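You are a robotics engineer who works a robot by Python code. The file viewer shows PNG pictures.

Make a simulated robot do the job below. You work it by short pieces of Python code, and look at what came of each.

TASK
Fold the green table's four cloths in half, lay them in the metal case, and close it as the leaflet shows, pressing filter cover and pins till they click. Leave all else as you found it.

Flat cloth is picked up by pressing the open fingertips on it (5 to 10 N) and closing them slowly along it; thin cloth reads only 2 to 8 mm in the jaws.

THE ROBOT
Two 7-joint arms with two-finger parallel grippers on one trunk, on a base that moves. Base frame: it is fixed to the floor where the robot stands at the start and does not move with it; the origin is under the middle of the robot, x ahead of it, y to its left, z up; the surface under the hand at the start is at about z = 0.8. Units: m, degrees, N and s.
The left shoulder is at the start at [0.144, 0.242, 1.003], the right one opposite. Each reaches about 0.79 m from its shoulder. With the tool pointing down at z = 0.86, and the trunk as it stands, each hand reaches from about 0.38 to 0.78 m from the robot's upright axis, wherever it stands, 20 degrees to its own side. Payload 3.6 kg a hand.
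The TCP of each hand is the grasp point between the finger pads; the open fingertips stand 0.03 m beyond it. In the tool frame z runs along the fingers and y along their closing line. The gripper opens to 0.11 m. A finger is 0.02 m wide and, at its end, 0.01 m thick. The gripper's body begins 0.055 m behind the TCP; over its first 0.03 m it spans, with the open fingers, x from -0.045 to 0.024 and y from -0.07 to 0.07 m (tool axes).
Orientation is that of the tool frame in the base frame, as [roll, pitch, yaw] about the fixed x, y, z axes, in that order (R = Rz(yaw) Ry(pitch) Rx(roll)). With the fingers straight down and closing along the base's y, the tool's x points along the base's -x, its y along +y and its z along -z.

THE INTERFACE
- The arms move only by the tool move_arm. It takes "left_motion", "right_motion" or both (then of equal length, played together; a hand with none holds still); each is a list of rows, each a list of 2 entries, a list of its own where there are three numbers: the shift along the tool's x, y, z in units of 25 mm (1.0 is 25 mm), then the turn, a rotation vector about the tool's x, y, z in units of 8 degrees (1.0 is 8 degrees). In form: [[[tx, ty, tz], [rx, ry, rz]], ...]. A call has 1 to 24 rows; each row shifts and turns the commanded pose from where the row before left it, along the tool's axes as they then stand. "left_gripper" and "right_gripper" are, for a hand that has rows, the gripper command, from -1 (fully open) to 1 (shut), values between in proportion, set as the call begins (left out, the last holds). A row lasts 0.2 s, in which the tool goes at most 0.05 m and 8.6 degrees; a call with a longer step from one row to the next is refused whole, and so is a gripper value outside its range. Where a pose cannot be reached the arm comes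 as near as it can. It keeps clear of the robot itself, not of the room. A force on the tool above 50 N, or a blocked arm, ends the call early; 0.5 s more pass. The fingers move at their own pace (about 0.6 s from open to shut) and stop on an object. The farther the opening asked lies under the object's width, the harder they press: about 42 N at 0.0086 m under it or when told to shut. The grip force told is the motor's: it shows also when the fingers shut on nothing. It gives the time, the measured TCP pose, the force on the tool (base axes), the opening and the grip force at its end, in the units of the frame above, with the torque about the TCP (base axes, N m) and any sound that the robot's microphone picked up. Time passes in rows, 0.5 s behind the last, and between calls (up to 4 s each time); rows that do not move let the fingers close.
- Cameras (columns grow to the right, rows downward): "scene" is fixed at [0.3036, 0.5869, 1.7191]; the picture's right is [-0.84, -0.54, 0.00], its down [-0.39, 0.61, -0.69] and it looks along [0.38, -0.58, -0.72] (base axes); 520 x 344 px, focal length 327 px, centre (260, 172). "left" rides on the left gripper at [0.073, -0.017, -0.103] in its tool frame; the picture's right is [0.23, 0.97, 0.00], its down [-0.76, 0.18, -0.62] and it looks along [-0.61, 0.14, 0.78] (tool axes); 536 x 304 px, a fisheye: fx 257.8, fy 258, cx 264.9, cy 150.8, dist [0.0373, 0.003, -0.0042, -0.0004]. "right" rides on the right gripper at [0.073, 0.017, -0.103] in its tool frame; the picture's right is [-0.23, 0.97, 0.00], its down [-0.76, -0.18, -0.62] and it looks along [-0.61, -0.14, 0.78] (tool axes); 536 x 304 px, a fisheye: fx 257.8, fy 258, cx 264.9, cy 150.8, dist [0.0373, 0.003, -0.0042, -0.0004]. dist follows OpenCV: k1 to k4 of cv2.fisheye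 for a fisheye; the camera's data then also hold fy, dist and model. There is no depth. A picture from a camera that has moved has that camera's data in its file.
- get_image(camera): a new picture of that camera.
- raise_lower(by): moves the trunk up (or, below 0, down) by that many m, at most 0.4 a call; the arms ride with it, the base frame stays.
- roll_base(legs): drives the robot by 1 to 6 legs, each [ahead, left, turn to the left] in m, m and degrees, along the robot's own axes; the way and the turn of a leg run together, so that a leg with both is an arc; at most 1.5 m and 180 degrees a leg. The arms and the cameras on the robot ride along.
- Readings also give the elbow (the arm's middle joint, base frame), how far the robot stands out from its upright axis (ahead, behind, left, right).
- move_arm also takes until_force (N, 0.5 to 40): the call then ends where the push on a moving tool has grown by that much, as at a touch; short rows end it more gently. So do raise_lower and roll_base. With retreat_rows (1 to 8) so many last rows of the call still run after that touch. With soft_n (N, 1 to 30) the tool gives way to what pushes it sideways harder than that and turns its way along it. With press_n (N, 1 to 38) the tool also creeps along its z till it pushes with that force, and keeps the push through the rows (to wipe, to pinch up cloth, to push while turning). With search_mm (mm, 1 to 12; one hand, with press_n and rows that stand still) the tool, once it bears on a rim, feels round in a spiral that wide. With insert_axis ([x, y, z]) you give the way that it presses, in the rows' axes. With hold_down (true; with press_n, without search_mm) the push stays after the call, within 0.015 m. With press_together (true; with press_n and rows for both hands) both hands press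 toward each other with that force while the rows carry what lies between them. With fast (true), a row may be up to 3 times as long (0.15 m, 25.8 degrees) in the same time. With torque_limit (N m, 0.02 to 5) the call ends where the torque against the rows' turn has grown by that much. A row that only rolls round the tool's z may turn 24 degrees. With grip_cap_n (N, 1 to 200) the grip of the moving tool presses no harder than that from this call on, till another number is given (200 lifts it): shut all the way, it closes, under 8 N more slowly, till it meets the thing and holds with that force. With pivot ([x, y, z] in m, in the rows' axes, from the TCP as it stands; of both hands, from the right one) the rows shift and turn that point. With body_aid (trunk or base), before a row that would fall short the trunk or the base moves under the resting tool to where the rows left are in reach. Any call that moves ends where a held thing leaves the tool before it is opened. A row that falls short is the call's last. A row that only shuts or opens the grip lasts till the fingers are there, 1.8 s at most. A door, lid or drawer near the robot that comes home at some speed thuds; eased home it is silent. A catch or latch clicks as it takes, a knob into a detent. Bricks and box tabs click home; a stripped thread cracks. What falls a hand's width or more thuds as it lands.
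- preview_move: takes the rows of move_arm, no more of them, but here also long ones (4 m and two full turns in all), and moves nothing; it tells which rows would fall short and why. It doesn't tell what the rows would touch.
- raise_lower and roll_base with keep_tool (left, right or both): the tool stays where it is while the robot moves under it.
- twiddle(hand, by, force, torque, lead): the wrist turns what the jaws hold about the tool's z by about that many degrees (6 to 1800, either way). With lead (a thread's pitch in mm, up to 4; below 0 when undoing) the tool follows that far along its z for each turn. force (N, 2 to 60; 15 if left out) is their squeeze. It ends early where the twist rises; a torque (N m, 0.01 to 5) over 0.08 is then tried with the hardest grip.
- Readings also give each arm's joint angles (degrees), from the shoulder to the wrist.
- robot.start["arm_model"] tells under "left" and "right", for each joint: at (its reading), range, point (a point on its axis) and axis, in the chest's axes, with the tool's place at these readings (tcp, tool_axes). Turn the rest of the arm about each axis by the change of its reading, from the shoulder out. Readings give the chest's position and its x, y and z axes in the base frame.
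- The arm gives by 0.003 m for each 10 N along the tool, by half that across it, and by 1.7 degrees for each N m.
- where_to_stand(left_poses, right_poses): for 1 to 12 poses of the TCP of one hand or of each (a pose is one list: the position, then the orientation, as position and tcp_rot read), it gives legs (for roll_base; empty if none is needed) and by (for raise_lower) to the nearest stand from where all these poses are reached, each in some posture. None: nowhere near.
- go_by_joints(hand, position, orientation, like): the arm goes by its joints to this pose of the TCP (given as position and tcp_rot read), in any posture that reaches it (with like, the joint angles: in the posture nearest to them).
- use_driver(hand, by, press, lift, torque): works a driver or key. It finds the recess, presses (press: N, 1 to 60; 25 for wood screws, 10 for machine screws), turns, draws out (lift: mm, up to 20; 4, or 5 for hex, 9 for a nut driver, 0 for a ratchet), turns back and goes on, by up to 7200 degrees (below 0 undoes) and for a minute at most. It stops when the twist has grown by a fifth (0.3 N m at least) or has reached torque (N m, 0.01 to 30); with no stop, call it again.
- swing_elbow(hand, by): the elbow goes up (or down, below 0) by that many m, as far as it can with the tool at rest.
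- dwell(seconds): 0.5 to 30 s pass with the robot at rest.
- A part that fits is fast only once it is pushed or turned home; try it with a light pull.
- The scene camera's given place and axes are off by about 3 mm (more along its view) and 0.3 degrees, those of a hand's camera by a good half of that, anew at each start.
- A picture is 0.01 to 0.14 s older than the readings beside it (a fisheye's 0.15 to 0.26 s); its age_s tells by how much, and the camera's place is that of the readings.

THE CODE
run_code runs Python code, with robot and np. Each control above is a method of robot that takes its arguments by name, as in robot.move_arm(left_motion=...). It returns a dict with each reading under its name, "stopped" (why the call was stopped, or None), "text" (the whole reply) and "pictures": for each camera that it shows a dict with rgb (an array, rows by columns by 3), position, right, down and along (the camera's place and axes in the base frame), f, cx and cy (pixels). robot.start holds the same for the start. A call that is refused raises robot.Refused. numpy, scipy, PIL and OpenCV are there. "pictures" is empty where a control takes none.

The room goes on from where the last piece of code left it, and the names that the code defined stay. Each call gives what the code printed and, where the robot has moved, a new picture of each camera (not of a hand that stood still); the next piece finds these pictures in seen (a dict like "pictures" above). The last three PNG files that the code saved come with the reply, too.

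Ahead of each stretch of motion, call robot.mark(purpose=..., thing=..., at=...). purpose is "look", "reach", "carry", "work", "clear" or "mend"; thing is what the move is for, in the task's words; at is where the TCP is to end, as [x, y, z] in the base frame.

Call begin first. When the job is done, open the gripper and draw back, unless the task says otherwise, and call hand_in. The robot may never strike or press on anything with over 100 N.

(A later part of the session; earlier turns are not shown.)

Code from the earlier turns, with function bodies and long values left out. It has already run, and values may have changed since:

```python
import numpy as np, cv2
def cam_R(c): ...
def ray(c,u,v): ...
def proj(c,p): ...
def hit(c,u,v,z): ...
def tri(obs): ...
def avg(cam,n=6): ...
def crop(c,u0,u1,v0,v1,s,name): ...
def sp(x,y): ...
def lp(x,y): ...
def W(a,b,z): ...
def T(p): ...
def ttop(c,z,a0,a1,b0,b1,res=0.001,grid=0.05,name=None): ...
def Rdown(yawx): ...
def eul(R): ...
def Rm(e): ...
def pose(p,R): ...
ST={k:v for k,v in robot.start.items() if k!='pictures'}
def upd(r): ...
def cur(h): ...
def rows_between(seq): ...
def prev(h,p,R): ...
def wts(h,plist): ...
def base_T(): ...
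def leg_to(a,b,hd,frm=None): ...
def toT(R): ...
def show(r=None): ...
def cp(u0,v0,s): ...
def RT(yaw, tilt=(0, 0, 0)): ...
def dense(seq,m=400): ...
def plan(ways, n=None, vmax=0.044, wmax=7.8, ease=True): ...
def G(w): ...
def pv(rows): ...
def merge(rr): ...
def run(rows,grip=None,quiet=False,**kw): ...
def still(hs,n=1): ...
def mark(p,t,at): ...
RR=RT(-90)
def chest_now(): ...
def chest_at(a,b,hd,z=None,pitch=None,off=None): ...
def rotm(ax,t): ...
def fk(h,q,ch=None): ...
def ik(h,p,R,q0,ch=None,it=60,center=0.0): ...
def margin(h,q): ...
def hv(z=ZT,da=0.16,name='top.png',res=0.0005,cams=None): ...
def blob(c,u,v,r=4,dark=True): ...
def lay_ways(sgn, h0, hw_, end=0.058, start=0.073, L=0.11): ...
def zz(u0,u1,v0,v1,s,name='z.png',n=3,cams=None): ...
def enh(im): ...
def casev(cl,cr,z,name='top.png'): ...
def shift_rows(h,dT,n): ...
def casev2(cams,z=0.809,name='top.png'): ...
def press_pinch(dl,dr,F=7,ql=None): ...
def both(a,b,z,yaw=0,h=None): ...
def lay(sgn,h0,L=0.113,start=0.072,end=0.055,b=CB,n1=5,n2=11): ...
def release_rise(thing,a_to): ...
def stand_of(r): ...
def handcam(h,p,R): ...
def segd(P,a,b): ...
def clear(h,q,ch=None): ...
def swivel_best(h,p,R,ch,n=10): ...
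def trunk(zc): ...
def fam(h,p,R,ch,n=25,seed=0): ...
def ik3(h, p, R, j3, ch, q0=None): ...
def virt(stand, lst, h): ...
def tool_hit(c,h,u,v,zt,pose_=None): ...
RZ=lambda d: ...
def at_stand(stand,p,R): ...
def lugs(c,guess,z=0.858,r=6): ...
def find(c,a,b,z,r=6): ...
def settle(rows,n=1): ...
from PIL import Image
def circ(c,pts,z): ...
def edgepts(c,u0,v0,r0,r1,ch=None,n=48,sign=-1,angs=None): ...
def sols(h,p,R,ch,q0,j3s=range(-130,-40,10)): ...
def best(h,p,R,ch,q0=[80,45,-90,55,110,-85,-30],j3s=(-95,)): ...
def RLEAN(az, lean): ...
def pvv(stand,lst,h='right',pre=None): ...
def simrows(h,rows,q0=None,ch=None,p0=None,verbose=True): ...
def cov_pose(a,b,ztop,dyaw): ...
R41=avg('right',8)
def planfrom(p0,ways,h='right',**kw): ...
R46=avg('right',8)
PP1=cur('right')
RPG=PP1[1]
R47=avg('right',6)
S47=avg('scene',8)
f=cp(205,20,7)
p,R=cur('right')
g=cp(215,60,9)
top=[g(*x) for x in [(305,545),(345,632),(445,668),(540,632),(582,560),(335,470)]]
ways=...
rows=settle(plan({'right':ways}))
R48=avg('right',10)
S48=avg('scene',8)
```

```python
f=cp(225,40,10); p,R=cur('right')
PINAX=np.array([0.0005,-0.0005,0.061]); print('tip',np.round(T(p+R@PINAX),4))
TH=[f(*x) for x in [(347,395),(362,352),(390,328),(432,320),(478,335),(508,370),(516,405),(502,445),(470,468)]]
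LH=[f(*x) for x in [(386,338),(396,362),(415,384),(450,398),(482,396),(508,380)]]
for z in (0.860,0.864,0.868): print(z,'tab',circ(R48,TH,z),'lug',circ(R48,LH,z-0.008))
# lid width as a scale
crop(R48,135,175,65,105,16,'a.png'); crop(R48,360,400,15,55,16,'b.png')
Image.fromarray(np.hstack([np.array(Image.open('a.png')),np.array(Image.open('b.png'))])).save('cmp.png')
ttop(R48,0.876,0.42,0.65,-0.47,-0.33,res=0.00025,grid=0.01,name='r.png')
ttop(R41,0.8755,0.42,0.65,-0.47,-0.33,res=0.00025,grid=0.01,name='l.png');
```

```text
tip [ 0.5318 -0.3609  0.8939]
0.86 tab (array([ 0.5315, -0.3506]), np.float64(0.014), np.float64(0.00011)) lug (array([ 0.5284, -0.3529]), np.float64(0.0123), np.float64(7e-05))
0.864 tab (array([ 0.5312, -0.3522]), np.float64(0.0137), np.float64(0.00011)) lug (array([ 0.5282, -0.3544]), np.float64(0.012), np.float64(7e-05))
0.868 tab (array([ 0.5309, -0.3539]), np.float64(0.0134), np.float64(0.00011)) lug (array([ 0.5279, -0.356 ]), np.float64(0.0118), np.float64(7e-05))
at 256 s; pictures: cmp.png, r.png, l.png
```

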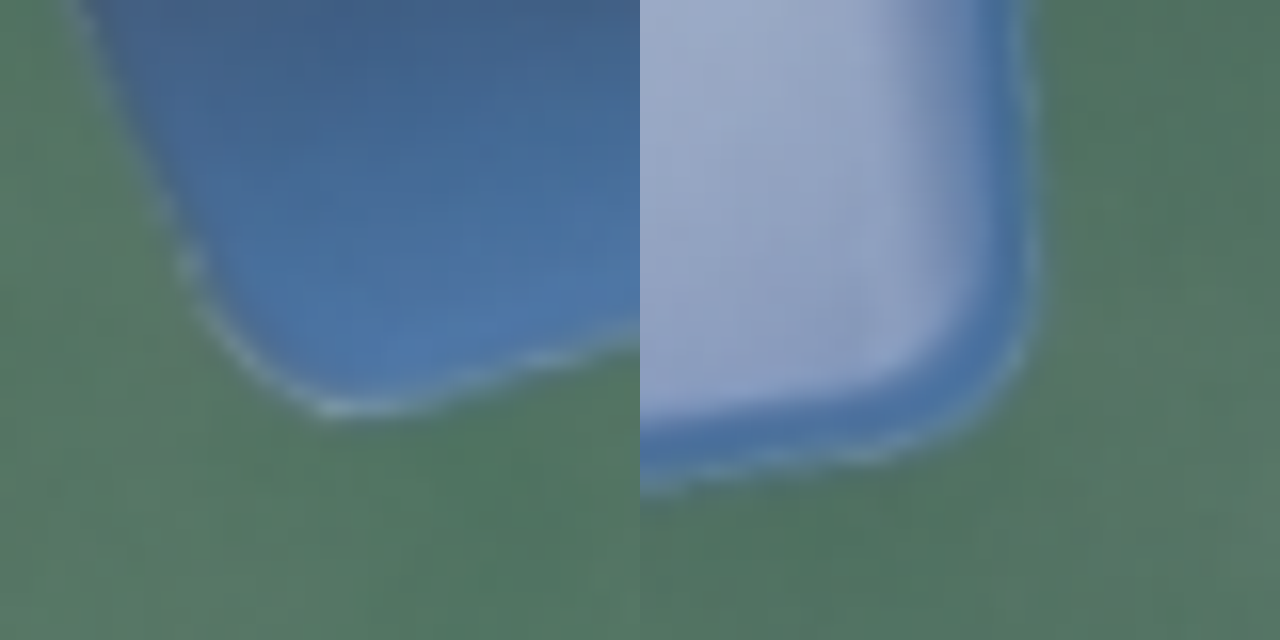

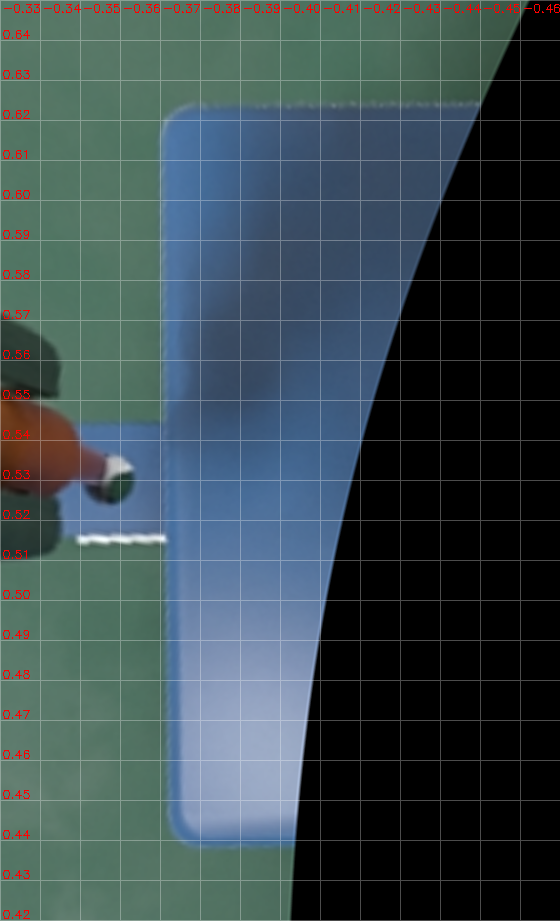

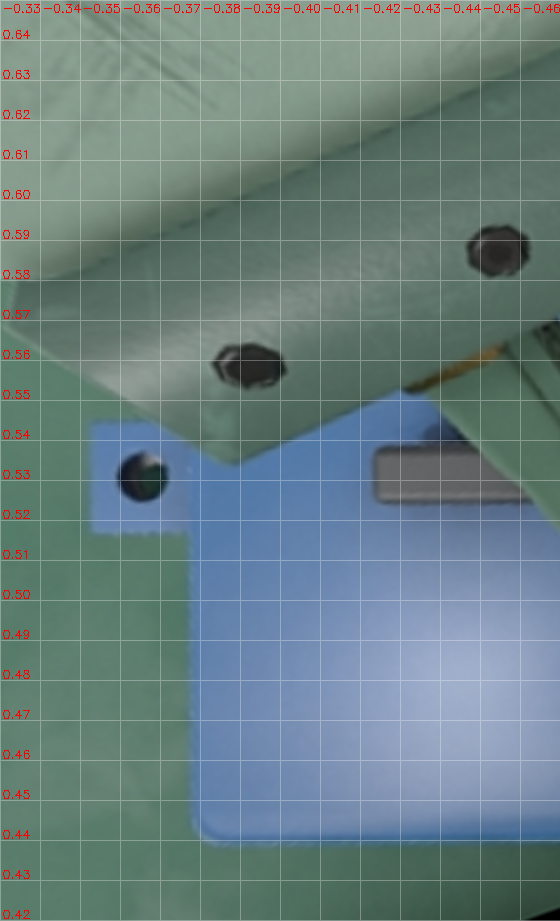

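```python
r=run({'right':shift_rows('right',[-0.0027,0.0070,-0.018],2)+[[[0,0,0],[0,0,0]]]},quiet=True)
p,R=cur('right'); print('tip',np.round(T(p+R@PINAX),4))
R49=avg('right',8); crop(R49,225,305,40,140,10,'r.png')
f=cp(225,40,10)
for nm,P in (('tab',(0.5312,-0.3522,0.864)),('lug',(0.5285,-0.3542,0.856))): print(nm,(proj(R49,W(*P))-[225,40]+0.5)*10)
```

```text
tip [ 0.529  -0.3532  0.8758]
tab [375.22280491 411.82095774]
lug [405.18242175 339.26265105]
at 257 s; pictures: scene, right, r.png
```

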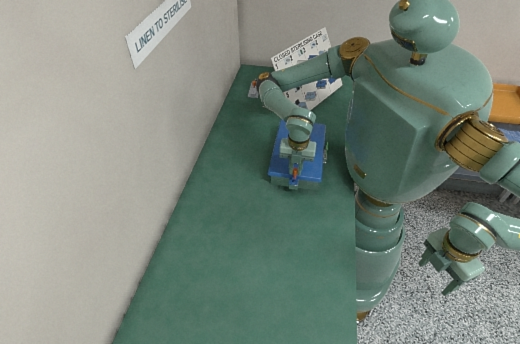

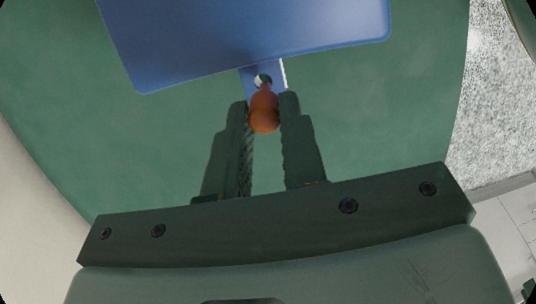

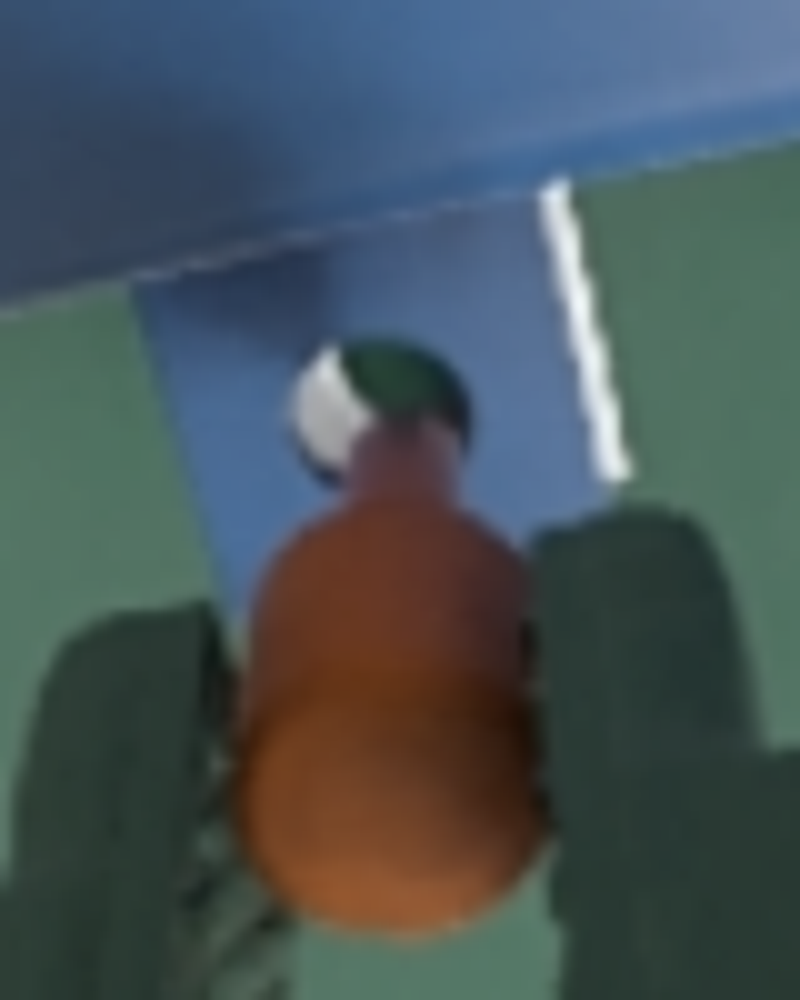

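```python
r=run({'right':shift_rows('right',[-0.0002,0,-0.036],8)},until_force=4)
p,R=cur('right'); print('tip',np.round(T(p+R@PINAX),4))
R50=avg('right',8); crop(R50,225,305,40,140,10,'r.png'); S50=avg('scene',8); crop(S50,273,313,155,195,20,'s.png')
```

```text
> right joints allow a turn about the tool's z of: [100.0, -260.0]
t 259.1 base [ 0.19  -0.472 34.2  ] chest [ 0.23  -0.448  1.209] pitch 7.4 travel [-0.322, 0.441] out [0.41, 0.31, 0.61, 0.44]
left [0.164  0.0028 1.0093] x [-0.841 -0.542  0.003] z [-0.002 -0.003 -1.   ] F [ 0.2 -0.6 -0.1] M [0.08 0.03 0.  ] w 0.0677 0.0 elb [-0.121 -0.031  1.162] q [121.8, 110.8, -111.0, 142.9, 128.3, -121.4, 73.5]
right [ 0.5289 -0.3521  0.9011] x [ 0.007 -1.    -0.003] z [-0.002  0.003 -1.   ] F [-0.8  0.7  0.5] M [-0.05  0.09  0.  ] w 0.0167 26.0 elb [ 0.657 -0.611  1.054] q [63.6, 30.3, -77.9, 122.9, 105.7, -124.3, 74.4]
tip [ 0.5293 -0.3523  0.8401]
at 259 s; pictures: scene, right, r.png, s.png
```

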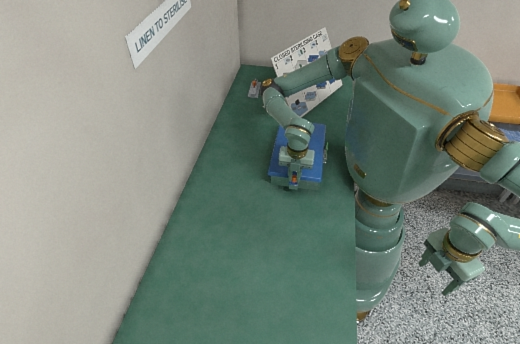

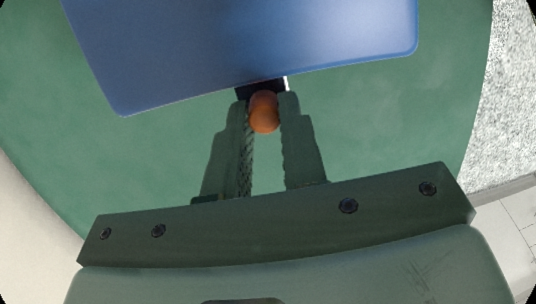

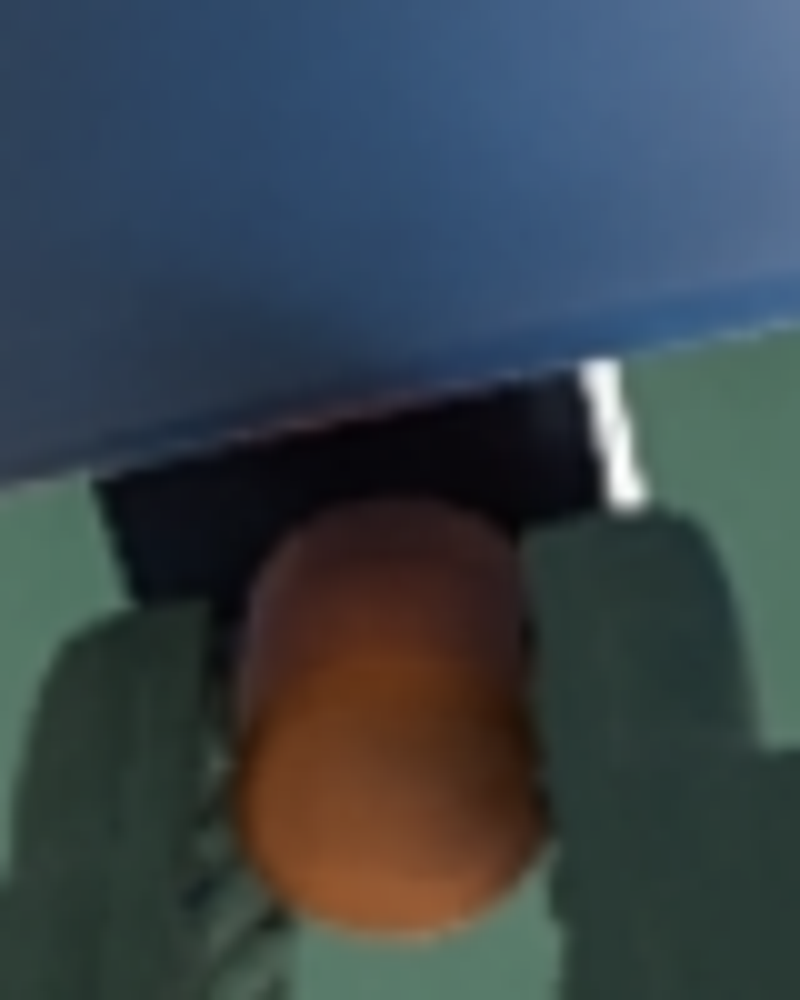

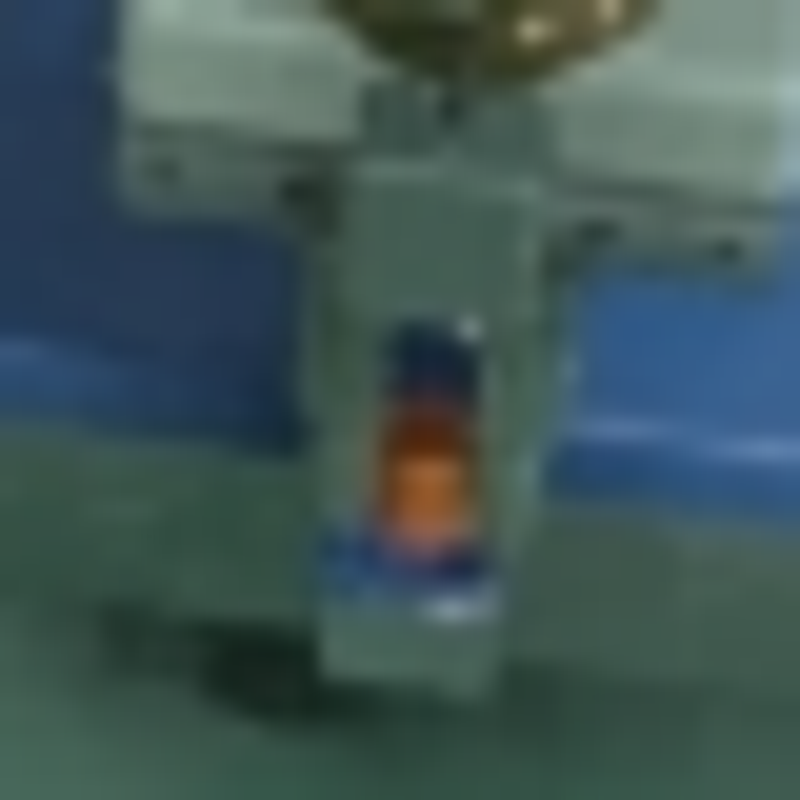

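```python
mark('work','pin',W(0.529,-0.352,0.897))
r=run({'right':[[[0,0,0],[0,0,0]]]*7},grip={'right':1.0},grip_cap_n=42,press_n=28)
p,R=cur('right'); print('tip',np.round(T(p+R@PINAX),4))
R51=avg('right',8); crop(R51,225,305,40,140,10,'r.png'); S51=avg('scene',8); crop(S51,273,313,155,195,20,'s.png')
```

```text
> right joints allow a turn about the tool's z of: [100.0, -260.0]
  > heard: snap
t 260.7 base [ 0.19  -0.472 34.2  ] chest [ 0.229 -0.449  1.209] pitch 7.3 travel [-0.322, 0.441] out [0.41, 0.31, 0.61, 0.44]
left [0.1631 0.0023 1.0094] x [-0.842 -0.54   0.002] z [-0.001 -0.002 -1.   ] F [ 0.1 -0.6 -0.2] M [0.07 0.01 0.01] w 0.0677 0.0 elb [-0.121 -0.031  1.162] q [121.8, 110.7, -111.1, 142.9, 128.3, -121.4, 73.5]
right [ 0.5279 -0.3521  0.8994] x [-0.002 -1.    -0.003] z [ 0.003  0.003 -1.   ] F [-1.  -2.  27.8] M [-0.11  0.08 -0.02] w 0.0167 27.2 elb [ 0.655 -0.611  1.053] q [63.5, 30.1, -78.2, 122.6, 105.1, -124.1, 74.7]
tip [ 0.5286 -0.3524  0.8384]
at 261 s; pictures: scene, r.png, s.png
```

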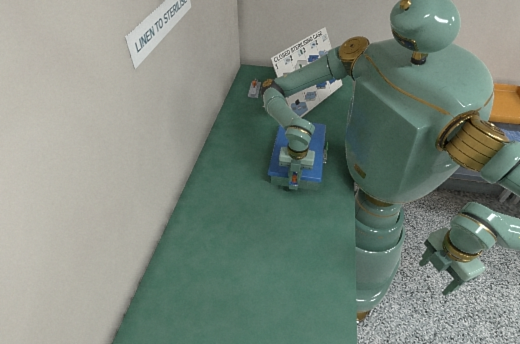

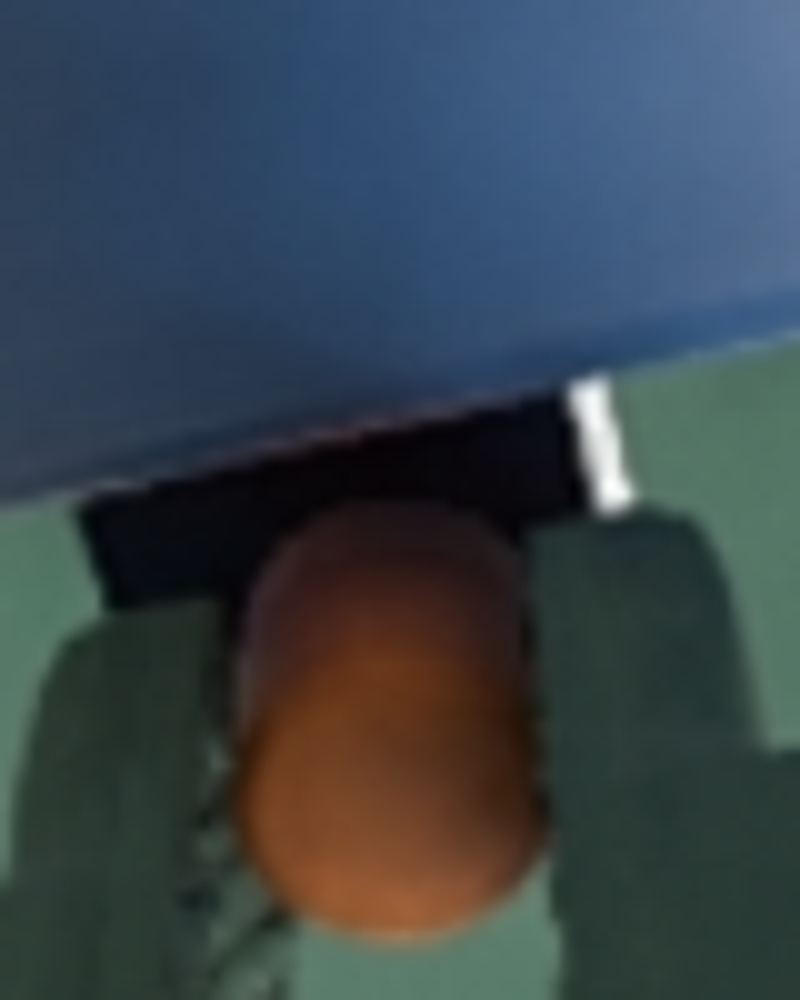

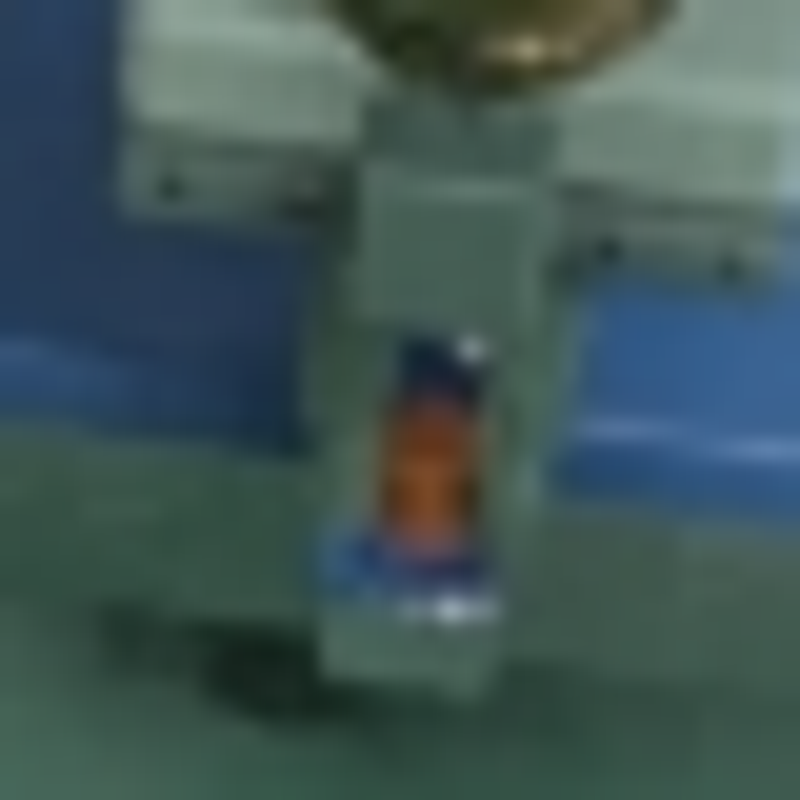

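```python
r=run({'right':shift_rows('right',[0,0,0.0094],2)+[[[0,0,0],[0,0,0]]]*3})
p,R=cur('right'); print('tip',np.round(T(p+R@PINAX),4))
```

```text
> right joints allow a turn about the tool's z of: [100.0, -260.0]
t 261.8 base [ 0.19  -0.471 34.2  ] chest [ 0.23  -0.448  1.209] pitch 7.4 travel [-0.322, 0.441] out [0.41, 0.31, 0.61, 0.44]
left [0.1639 0.003  1.0096] x [-0.841 -0.542  0.003] z [-0.002 -0.003 -1.   ] F [ 0.2 -0.4 -0.3] M [0.06 0.03 0.  ] w 0.0677 0.2 elb [-0.121 -0.031  1.162] q [121.8, 110.8, -110.9, 142.9, 128.5, -121.5, 73.6]
right [ 0.528  -0.3521  0.8994] x [-0.002 -1.    -0.003] z [ 0.002  0.003 -1.   ] F [-1.1  1.4  3. ] M [0.1  0.08 0.  ] w 0.0167 27.0 elb [ 0.656 -0.61   1.054] q [63.7, 30.2, -78.4, 122.9, 105.2, -123.9, 74.9]
tip [ 0.5286 -0.3524  0.8384]
at 262 s; pictures: scene
```

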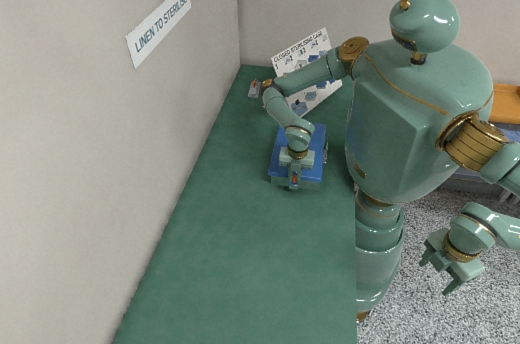

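```python
r=run({'right':shift_rows('right',[0,0,0.0023],1)+[[[0,0,0],[0,0,0]]]*3})
p,R=cur('right'); print('tip',np.round(T(p+R@PINAX),4))
```

```text
> right joints allow a turn about the tool's z of: [100.0, -260.0]
t 262.7 base [ 0.19  -0.472 34.2  ] chest [ 0.231 -0.448  1.209] pitch 7.4 travel [-0.322, 0.441] out [0.41, 0.31, 0.61, 0.44]
left [0.1642 0.0032 1.0096] x [-0.842 -0.54   0.003] z [-0.002 -0.003 -1.   ] F [-0.  -0.3 -0.2] M [0.04 0.   0.01] w 0.0677 0.0 elb [-0.121 -0.031  1.162] q [121.8, 110.8, -110.9, 142.9, 128.5, -121.5, 73.6]
right [ 0.5281 -0.3522  0.8994] x [-0.002 -1.    -0.003] z [ 0.002  0.003 -1.   ] F [-1.1  2.9 -4.9] M [ 0.19  0.04 -0.02] w 0.0167 27.0 elb [ 0.656 -0.611  1.054] q [63.8, 30.3, -78.5, 123.0, 105.2, -123.8, 75.0]
tip [ 0.5287 -0.3524  0.8384]
at 263 s; pictures: scene
```

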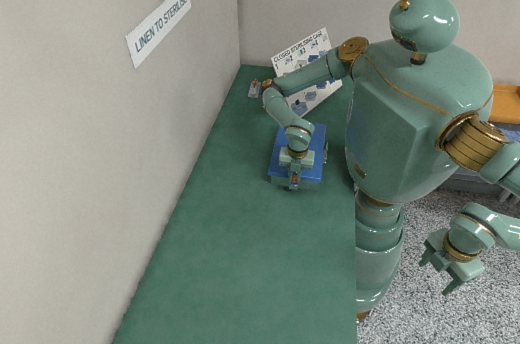

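```python
print(np.round(T(hit(R47,*cp(205,20,7)(257,68),0.846)),4))
mark('clear','pin',W(0.535,-0.36,0.96))
r=run({'right':[[[0,0,0],[0,0,0]]]},grip={'right':G(0.038)},quiet=True)
p,R=cur('right')
ways=[(p+[0,0,0.04],R),(W(0.58,-0.40,0.995),RR),(W(0.66,-0.485,1.015),RR),(W(0.79,-0.70,1.015),RR),(W(0.817,-0.83,1.0),RR),(W(0.812,-0.96,0.955),RR),(W(0.8078,-1.0,0.897),RR)]
rows=settle(plan({'right':ways})); print(pv(rows)); q,w=simrows('right',rows['right'],verbose=False); print(np.round(q),w)
qq=ik('right',W(0.8078,-1.0,0.861),RR,q)[0]; print(np.round(qq),clear('right',qq))
if w>0.025:
    mark('reach','pin',W(0.8078,-1.0,0.861))
    r=run(rows); print(clear('right',ST['right_joint angles']))
    R52=avg('right',8); crop(R52,215,315,15,135,8,'r.png'); S52=avg('scene',8); crop(S52,250,350,100,210,8,'s.png')
```

```text
[ 0.8078 -1.0006  0.846 ]
(23, 'every row is in reach')
[ 56.  94. -89.  48. 142. -75. -88.] 0.041
[ 53.  89. -93.  43. 147. -70. -93.] (np.float64(0.019), 'fore')
  > right joints allow a turn about the tool's z of: [260.0, -80.0]
t 268.5 base [ 0.19  -0.472 34.2  ] chest [ 0.231 -0.448  1.209] pitch 7.4 travel [-0.322, 0.441] out [0.3, 0.31, 0.61, 0.86]
left [0.1642 0.0026 1.0097] x [-0.841 -0.542  0.003] z [-0.002 -0.003 -1.   ] F [ 0.  -0.4  0. ] M [0.06 0.02 0.  ] w 0.0677 0.1 elb [-0.121 -0.031  1.162] q [121.8, 110.8, -111.0, 142.9, 128.4, -121.4, 73.5]
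right [ 0.812  -0.9993  0.9001] x [ 0.009 -1.     0.003] z [-0.002 -0.004 -1.   ] F [-0.2 -0.4  0.4] M [ 0.03 -0.02  0.01] w 0.0376 0.1 elb [ 0.568 -0.89   1.201] q [54.5, 93.5, -85.8, 47.4, 141.3, -76.1, -87.6]
(np.float64(0.045), 'fore')
at 269 s; pictures: scene, right, r.png, s.png
```

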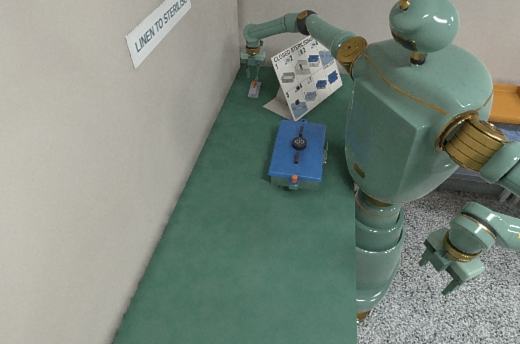

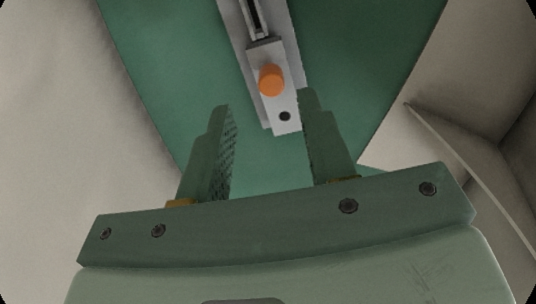

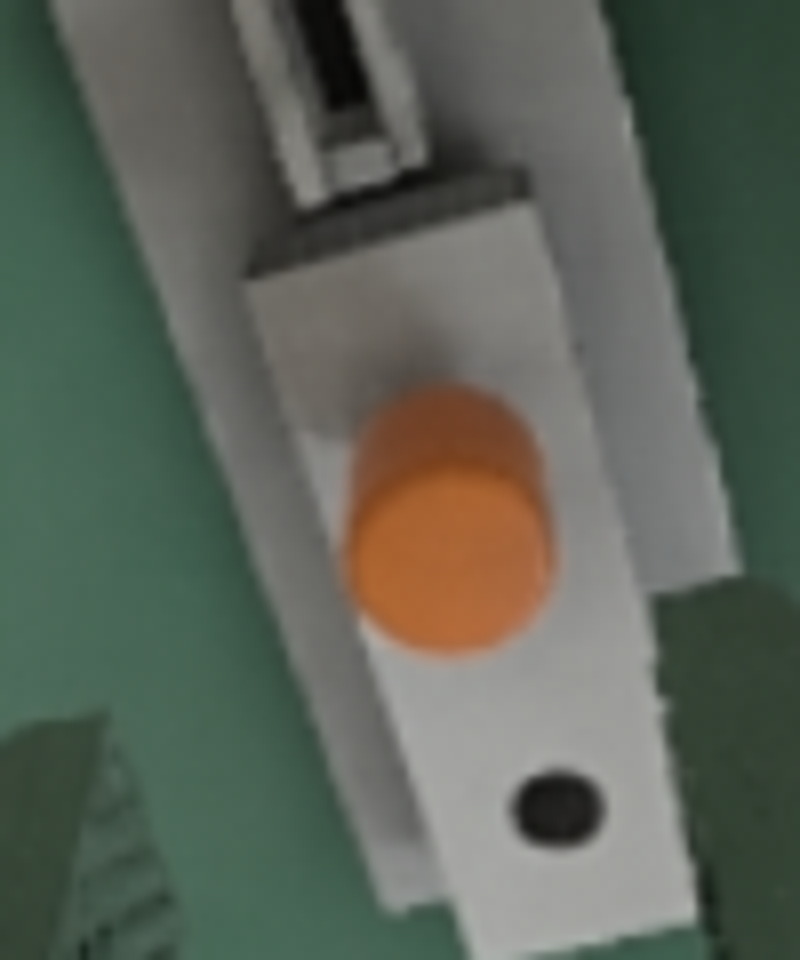

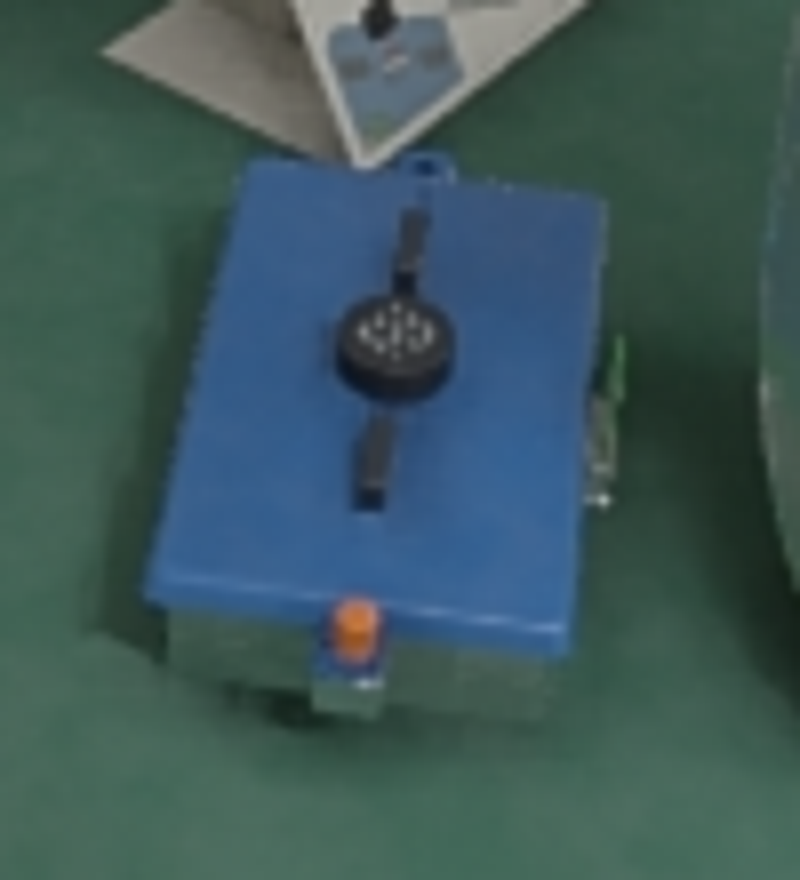

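```python
f=cp(215,15,8)
P2=[f(*x) for x in [(345,560),(376,490),(451,461),(526,490),(557,560),(527,630),(451,659),(376,630)]]
c2,d2,_=circ(R52,P2,0.8465); print(c2,d2, np.round(T(hit(R52,*f(558,810),0.815)),4))
p,R=cur('right'); d=np.r_[c2,0.8614]-T(p); d[0]-=0.0003; print(d)
assert np.abs(d[:2]).max()<0.008
r=run({'right':shift_rows('right',[d[0],d[1],-0.012],1)+shift_rows('right',[0,0,d[2]+0.012],3)},quiet=True)
print(clear('right',ST['right_joint angles']))
r=run({'right':[[[0,0,0],[0,0,0]]]},grip={'right':1.0},grip_cap_n=30); PP2=cur('right')
assert 0.014<ST['right_grip_width']<0.02
mark('carry','pin',W(0.534,-0.705,0.90))
r=run({'right':shift_rows('right',[0,0,0.03],3)})
R53=avg('right',6); crop(R53,205,325,20,150,7,'r.png')
```

```text
[ 0.8075 -1.0026] 0.0176 [ 0.8046 -0.9586  0.815 ]
[-0.00479272 -0.0032878  -0.0387    ]
(np.float64(0.02), 'fore')
  > right joints allow a turn about the tool's z of: [260.0, -70.0]
t 270.6 base [ 0.19  -0.472 34.2  ] chest [ 0.231 -0.448  1.209] pitch 7.4 travel [-0.322, 0.441] out [0.3, 0.31, 0.61, 0.86]
left [0.1641 0.0027 1.0094] x [-0.842 -0.54   0.003] z [-0.002 -0.003 -1.   ] F [ 0.2 -0.4  0.1] M [0.06 0.03 0.01] w 0.0677 0.0 elb [-0.121 -0.031  1.162] q [121.8, 110.8, -111.0, 142.9, 128.4, -121.4, 73.5]
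right [ 0.8067 -1.0022  0.8618] x [ 0.009 -1.     0.003] z [-0.003 -0.004 -1.   ] F [-0.  -0.1  0.9] M [-0.02 -0.    0.01] w 0.0167 21.1 elb [ 0.578 -0.88   1.182] q [50.7, 89.1, -90.6, 42.6, 147.2, -70.3, -93.8]
  > right joints allow a turn about the tool's z of: [260.0, -80.0]
t 271.6 base [ 0.19  -0.472 34.2  ] chest [ 0.231 -0.448  1.209] pitch 7.4 travel [-0.322, 0.441] out [0.3, 0.31, 0.61, 0.86]
left [0.1641 0.0025 1.0095] x [-0.842 -0.54   0.003] z [-0.002 -0.003 -1.   ] F [ 0.1 -0.6  0. ] M [0.08 0.03 0.  ] w 0.0677 0.1 elb [-0.121 -0.031  1.162] q [121.8, 110.7, -111.0, 142.9, 128.4, -121.4, 73.5]
right [ 0.8066 -1.0021  0.8914] x [ 0.009 -1.     0.002] z [ 0.005 -0.002 -1.   ] F [0.2 0.4 0.2] M [-0.05  0.02  0.  ] w 0.0165 25.4 elb [ 0.566 -0.892  1.202] q [52.5, 93.8, -87.1, 48.1, 143.2, -72.9, -89.7]
at 272 s; pictures: scene, right, r.png
```

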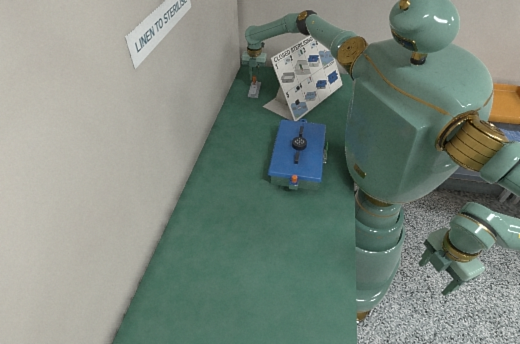

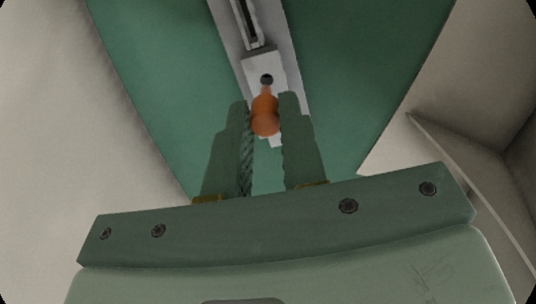

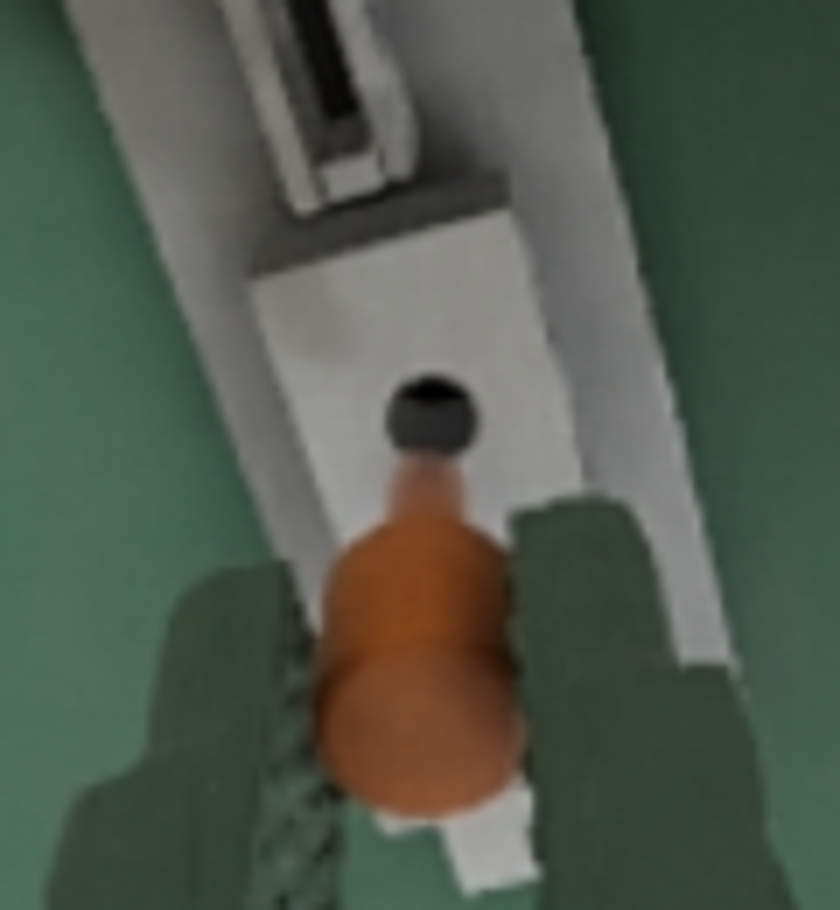

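```python
f=cp(205,20,7); p,R=cur('right')
print('hole',np.round(R.T@(hit(R53,*f(433,417),0.815)-p),4),'tip edge',np.round(R.T@(hit(R53,*f(428,452),p[2]-0.061)-p),4),'head edge',np.round(R.T@(hit(R53,*f(425,512),p[2]-0.036)-p),4))
RP2=PP2[1]
ways=[(W(0.809,-0.985,0.935),RP2),(W(0.817,-0.85,0.995),RP2),(W(0.795,-0.72,1.0),RP2),(W(0.70,-0.675,0.99),RP2)]
rows=plan({'right':ways}); print(pv(rows)); q,w=simrows('right',rows['right'])
S4=(0.16,-0.46,12.); b0=np.array(base_T())
for t in np.linspace(0,1,5):
    s=b0+(np.array(S4)-b0)*t; ch=chest_at(*s); q,e,pt=ik('right',ways[-1][0],RP2,q,ch)
    print('  base',np.round(s,2),np.round(q).astype(int),round(e,4),np.round(T(pt[3]),2),clear('right',q,ch))
rr=planfrom(ways[-1],[(W(0.58,-0.70,0.97),RP2),(W(0.534,-0.705,0.95),RP2),(W(0.534,-0.705,0.895),RP2)])
simrows('right',rr,q0=q,ch=ch,p0=ways[-1]);
```

```text
hole [-0.0014  0.0002  0.0764] tip edge [0.0013 0.0003 0.061 ] head edge [0.0068 0.0012 0.036 ]
(13, 'every row is in reach')
   [ 0.807 -0.997  0.909] [ 54  96 -84  51 140 -76 -86] 0.0 [ 0.56 -0.9   1.21] 0.052 fore
   [ 0.809 -0.984  0.936] [ 55  99 -80  57 136 -80 -79] 0.0 [ 0.55 -0.9   1.22] 0.069 fore
   [ 0.812 -0.959  0.958] [ 55 102 -75  64 133 -84 -72] 0.0 [ 0.54 -0.91  1.24] 0.063 body
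   [ 0.815 -0.924  0.976] [ 55 103 -70  72 131 -87 -63] 0.0 [ 0.54 -0.91  1.24] 0.048 body
   [ 0.817 -0.885  0.989] [ 55 103 -65  79 129 -90 -53] 0.0 [ 0.54 -0.91  1.25] 0.041 body
   [ 0.817 -0.847  0.995] [ 55 102 -62  85 127 -92 -45] 0.0 [ 0.54 -0.91  1.25] 0.042 body
   [ 0.817 -0.806  0.997] [ 54 100 -58  90 126 -95 -37] 0.0 [ 0.55 -0.9   1.24] 0.044 body
   [ 0.814 -0.763  0.999] [ 54  97 -55  95 124 -98 -27] 0.0 [ 0.56 -0.89  1.23] 0.069 body
   [ 0.804 -0.729  1.   ] [  54   95  -53  100  123 -101  -19] 0.0 [ 0.57 -0.89  1.22] 0.071 cam
   [ 0.782 -0.713  1.   ] [ 54  97 -54 106 123 -99 -15] 0.0 [ 0.56 -0.89  1.23] 0.06 cam
   [ 0.75  -0.697  0.997] [ 53 100 -55 115 121 -95 -10] 0.0 [ 0.55 -0.9   1.24] 0.056 cam
   [ 0.718 -0.683  0.993] [ 53 102 -56 123 119 -92  -6] 0.0 [ 0.54 -0.9   1.25] 0.068 cam
   [ 0.7   -0.675  0.99 ] [ 53 103 -57 127 118 -91  -3] 0.0 [ 0.54 -0.9   1.25] 0.075 cam
  base [ 0.19 -0.47 34.2 ] [ 53 103 -57 126 118 -91  -3] 0.0 [ 0.54 -0.9   1.25] (np.float64(0.075), 'cam')
  base [ 0.18 -0.47 28.65] [  52   90  -49  121  120 -104    2] 0.0 [ 0.53 -0.91  1.2 ] (np.float64(0.075), 'cam')
  base [ 0.17 -0.47 23.1 ] [  55   76  -46  115  122 -118    7] 0.0 [ 0.52 -0.9   1.16] (np.float64(0.075), 'cam')
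  base [ 0.17 -0.46 17.55] [  60   64  -48  109  123 -128   10] 0.0 [ 0.52 -0.89  1.13] (np.float64(0.075), 'cam')
  base [ 0.16 -0.46 12.  ] [  65   53  -51  101  123 -133   10] 0.0 [ 0.5  -0.88  1.11] (np.float64(0.075), 'cam')
   [ 0.683 -0.68   0.989] [  64   56  -51  106  123 -132   11] 0.0 [ 0.49 -0.89  1.12] 0.07 cam
   [ 0.644 -0.688  0.985] [  60   62  -50  115  123 -129   13] 0.0 [ 0.47 -0.91  1.12] 0.061 cam
   [ 0.607 -0.696  0.977] [  55   67  -48  124  121 -124   14] 0.0 [ 0.45 -0.93  1.13] 0.065 cam
   [ 0.569 -0.701  0.967] [  49   73  -47  132  118 -118   14] 0.0 [ 0.42 -0.95  1.14] 0.082 cam
   [ 0.534 -0.705  0.951] [  42   77  -47  138  111 -111   14] 0.0 [ 0.4  -0.96  1.15] 0.094 fing
   [ 0.534 -0.705  0.917] [  37   76  -48  136  103 -106   11] 0.0 [ 0.4  -0.96  1.13] 0.08 fing
   [ 0.534 -0.705  0.895] [  35   75  -49  134   98 -103    9] 0.0 [ 0.4  -0.96  1.12] 0.07 cam
at 272 s; pictures: scene
```

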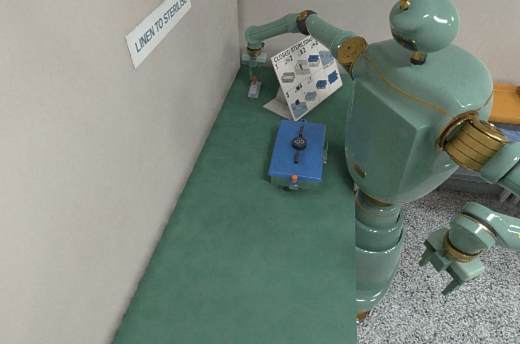

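```python
PINAX2=np.array([-0.0022,-0.0005,0.061])
r=run(rows,quiet=True)
r=upd(robot.roll_base(legs=[leg_to(0.15,-0.455,9.)],keep_tool='right')); show(r)
rows=settle(plan({'right':[(W(0.60,-0.697,0.975),RP2),(W(0.534,-0.707,0.955),RP2)]})); print(pv(rows)); q,w=simrows('right',rows['right'],verbose=False); print(np.round(q),w)
if w>0.03 and not r['stopped']:
    r=run(rows)
    R54=avg('right',10); crop(R54,225,305,30,130,10,'r.png')
```

```text
t 278.9 base [ 0.152 -0.46   9.1  ] chest [ 0.199 -0.452  1.208] pitch 7.4 travel [-0.322, 0.441] out [0.57, 0.32, 0.61, 0.54]
left [ 0.3294 -0.015   1.0095] x [-0.991 -0.132  0.003] z [-0.003 -0.    -1.   ] F [-0.1 -0.4  0.1] M [0.07 0.01 0.01] w 0.0677 0.1 elb [0.058 0.076 1.161] q [121.8, 110.8, -110.9, 142.9, 128.5, -121.5, 73.6]
right [ 0.7026 -0.675   0.9898] x [ 0.002 -1.     0.003] z [-0.01  -0.004 -1.   ] F [0.1 0.1 0.1] M [-0.01  0.02  0.01] w 0.0165 24.7 elb [ 0.498 -0.869  1.125] q [72.2, 49.1, -58.7, 95.2, 121.6, -129.7, 5.9]
(7, 'every row is in reach')
[  55.   74.  -57.  135.  113. -113.   13.] 0.062
  > right joints allow a turn about the tool's z of: [160.0, -190.0]
t 280.6 base [ 0.152 -0.46   9.1  ] chest [ 0.199 -0.451  1.208] pitch 7.4 travel [-0.322, 0.441] out [0.4, 0.32, 0.61, 0.6]
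left [ 0.3294 -0.0146  1.0093] x [-0.991 -0.134  0.003] z [-0.003 -0.002 -1.   ] F [-0.  -0.3  0.1] M [ 0.05 -0.    0.01] w 0.0677 0.0 elb [0.058 0.076 1.161] q [121.8, 110.8, -110.9, 142.9, 128.5, -121.5, 73.6]
right [ 0.534  -0.7066  0.9551] x [ 0.01  -1.     0.005] z [-0.002 -0.005 -1.   ] F [0.  0.1 0. ] M [-0.02  0.01  0.  ] w 0.0165 25.2 elb [ 0.397 -0.961  1.145] q [56.2, 73.8, -58.5, 135.1, 113.1, -112.1, 13.3]
at 281 s; pictures: scene, right, left, r.png
```

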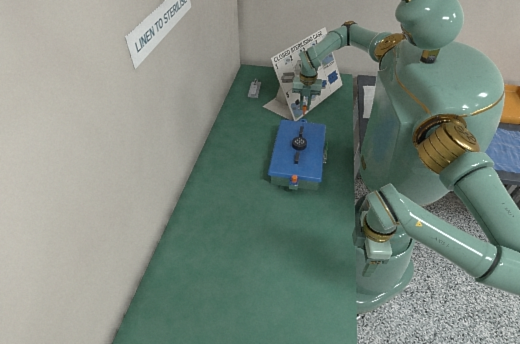

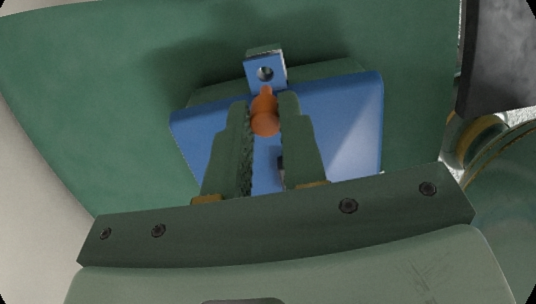

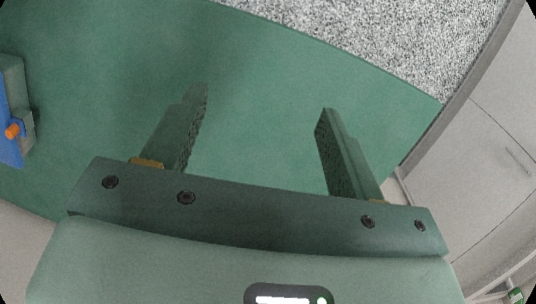

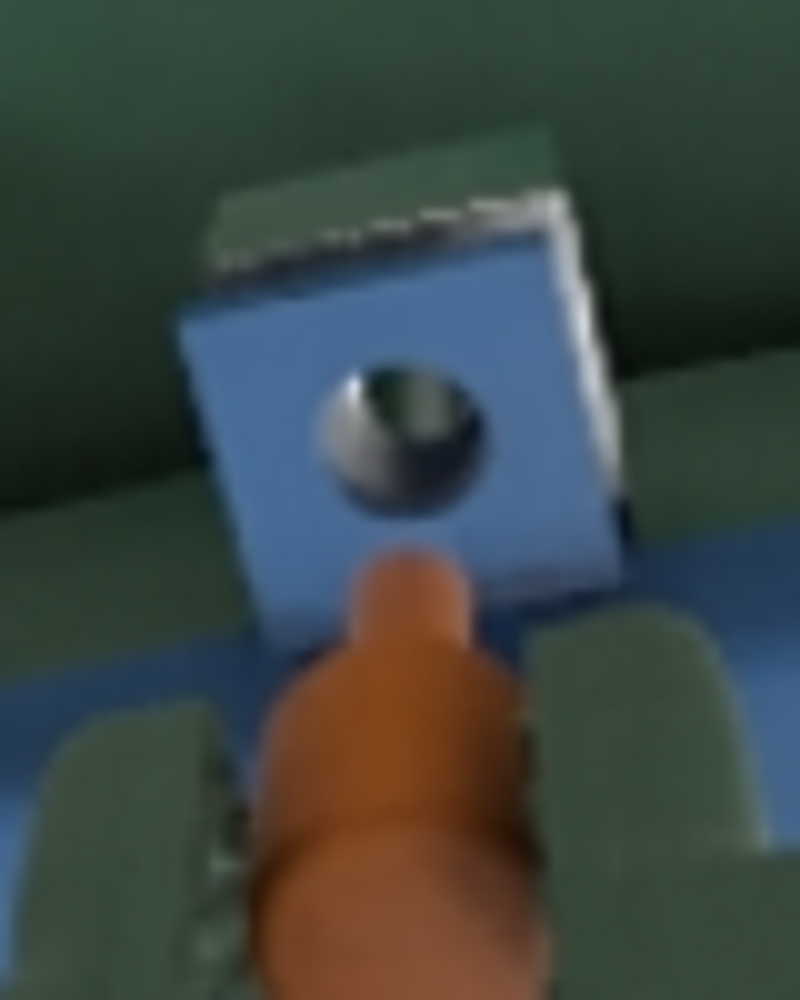

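```python
f=cp(225,30,10); p,R=cur('right'); print('tip',np.round(T(p+R@PINAX2),4))
TH=[f(*x) for x in [(318,440),(340,385),(402,360),(465,383),(492,438),(468,497),(405,520),(342,497)]]
LH=[f(*x) for x in [(363,378),(372,410),(395,435),(430,443),(462,432)]]
for z in (0.860,0.864,0.868): print(z,'tab',circ(R54,TH,z),'lug',circ(R54,LH,z-0.008))
ttop(R54,0.876,0.42,0.65,-0.74,-0.62,res=0.00025,grid=0.01,name='r.png');
```

```text
tip [ 0.5344 -0.7047  0.8941]
0.86 tab (array([ 0.535 , -0.7028]), np.float64(0.0141), np.float64(6e-05)) lug (array([ 0.5327, -0.7045]), np.float64(0.0106), np.float64(7e-05))
0.864 tab (array([ 0.5347, -0.7043]), np.float64(0.0138), np.float64(6e-05)) lug (array([ 0.5324, -0.7059]), np.float64(0.0104), np.float64(7e-05))
0.868 tab (array([ 0.5343, -0.7059]), np.float64(0.0135), np.float64(5e-05)) lug (array([ 0.5322, -0.7073]), np.float64(0.0102), np.float64(7e-05))
at 281 s; pictures: r.png
```

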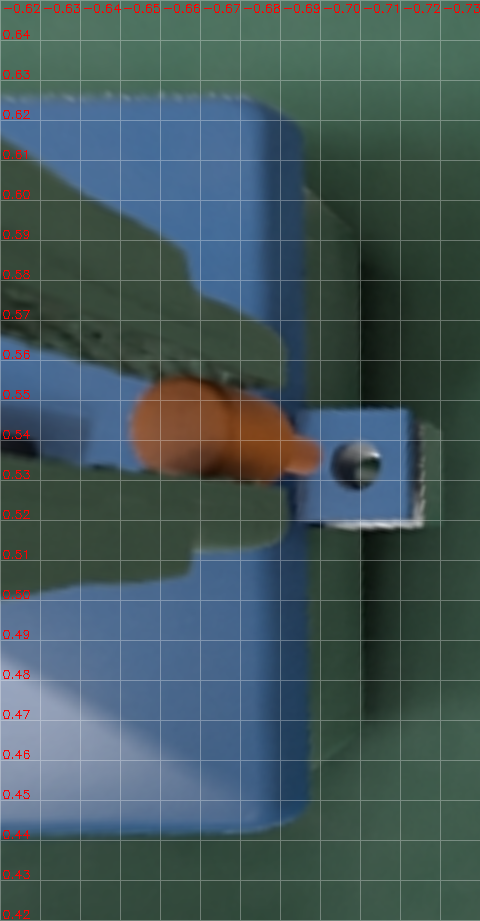

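```python
r=run({'right':shift_rows('right',[-0.0014,-0.0005,-0.018],2)},quiet=True)
p,R=cur('right'); print('tip',np.round(T(p+R@PINAX2),4))
r=run({'right':shift_rows('right',[0,0,-0.036],8)},until_force=4)
p,R=cur('right'); print('tip',np.round(T(p+R@PINAX2),4))
R55=avg('right',8); crop(R55,225,305,40,140,10,'r.png')
```

```text
tip [ 0.5324 -0.7056  0.8757]
  > right joints allow a turn about the tool's z of: [160.0, -180.0]
t 283.5 base [ 0.152 -0.46   9.1  ] chest [ 0.199 -0.451  1.208] pitch 7.4 travel [-0.322, 0.441] out [0.39, 0.32, 0.61, 0.6]
left [ 0.3292 -0.0146  1.0094] x [-0.991 -0.132  0.003] z [-0.003 -0.002 -1.   ] F [-0.1 -0.5  0.1] M [0.08 0.   0.01] w 0.0677 0.1 elb [0.058 0.076 1.161] q [121.8, 110.8, -110.9, 142.9, 128.5, -121.5, 73.6]
right [ 0.5326 -0.7074  0.9012] x [ 0.01  -1.     0.003] z [-0.002 -0.004 -1.   ] F [0.  0.1 0.1] M [0.02 0.05 0.  ] w 0.0165 24.8 elb [ 0.392 -0.958  1.124] q [48.1, 72.1, -60.7, 131.8, 100.1, -103.9, 8.0]
tip [ 0.533  -0.7054  0.8402]
at 283 s; pictures: scene, right, r.png
```

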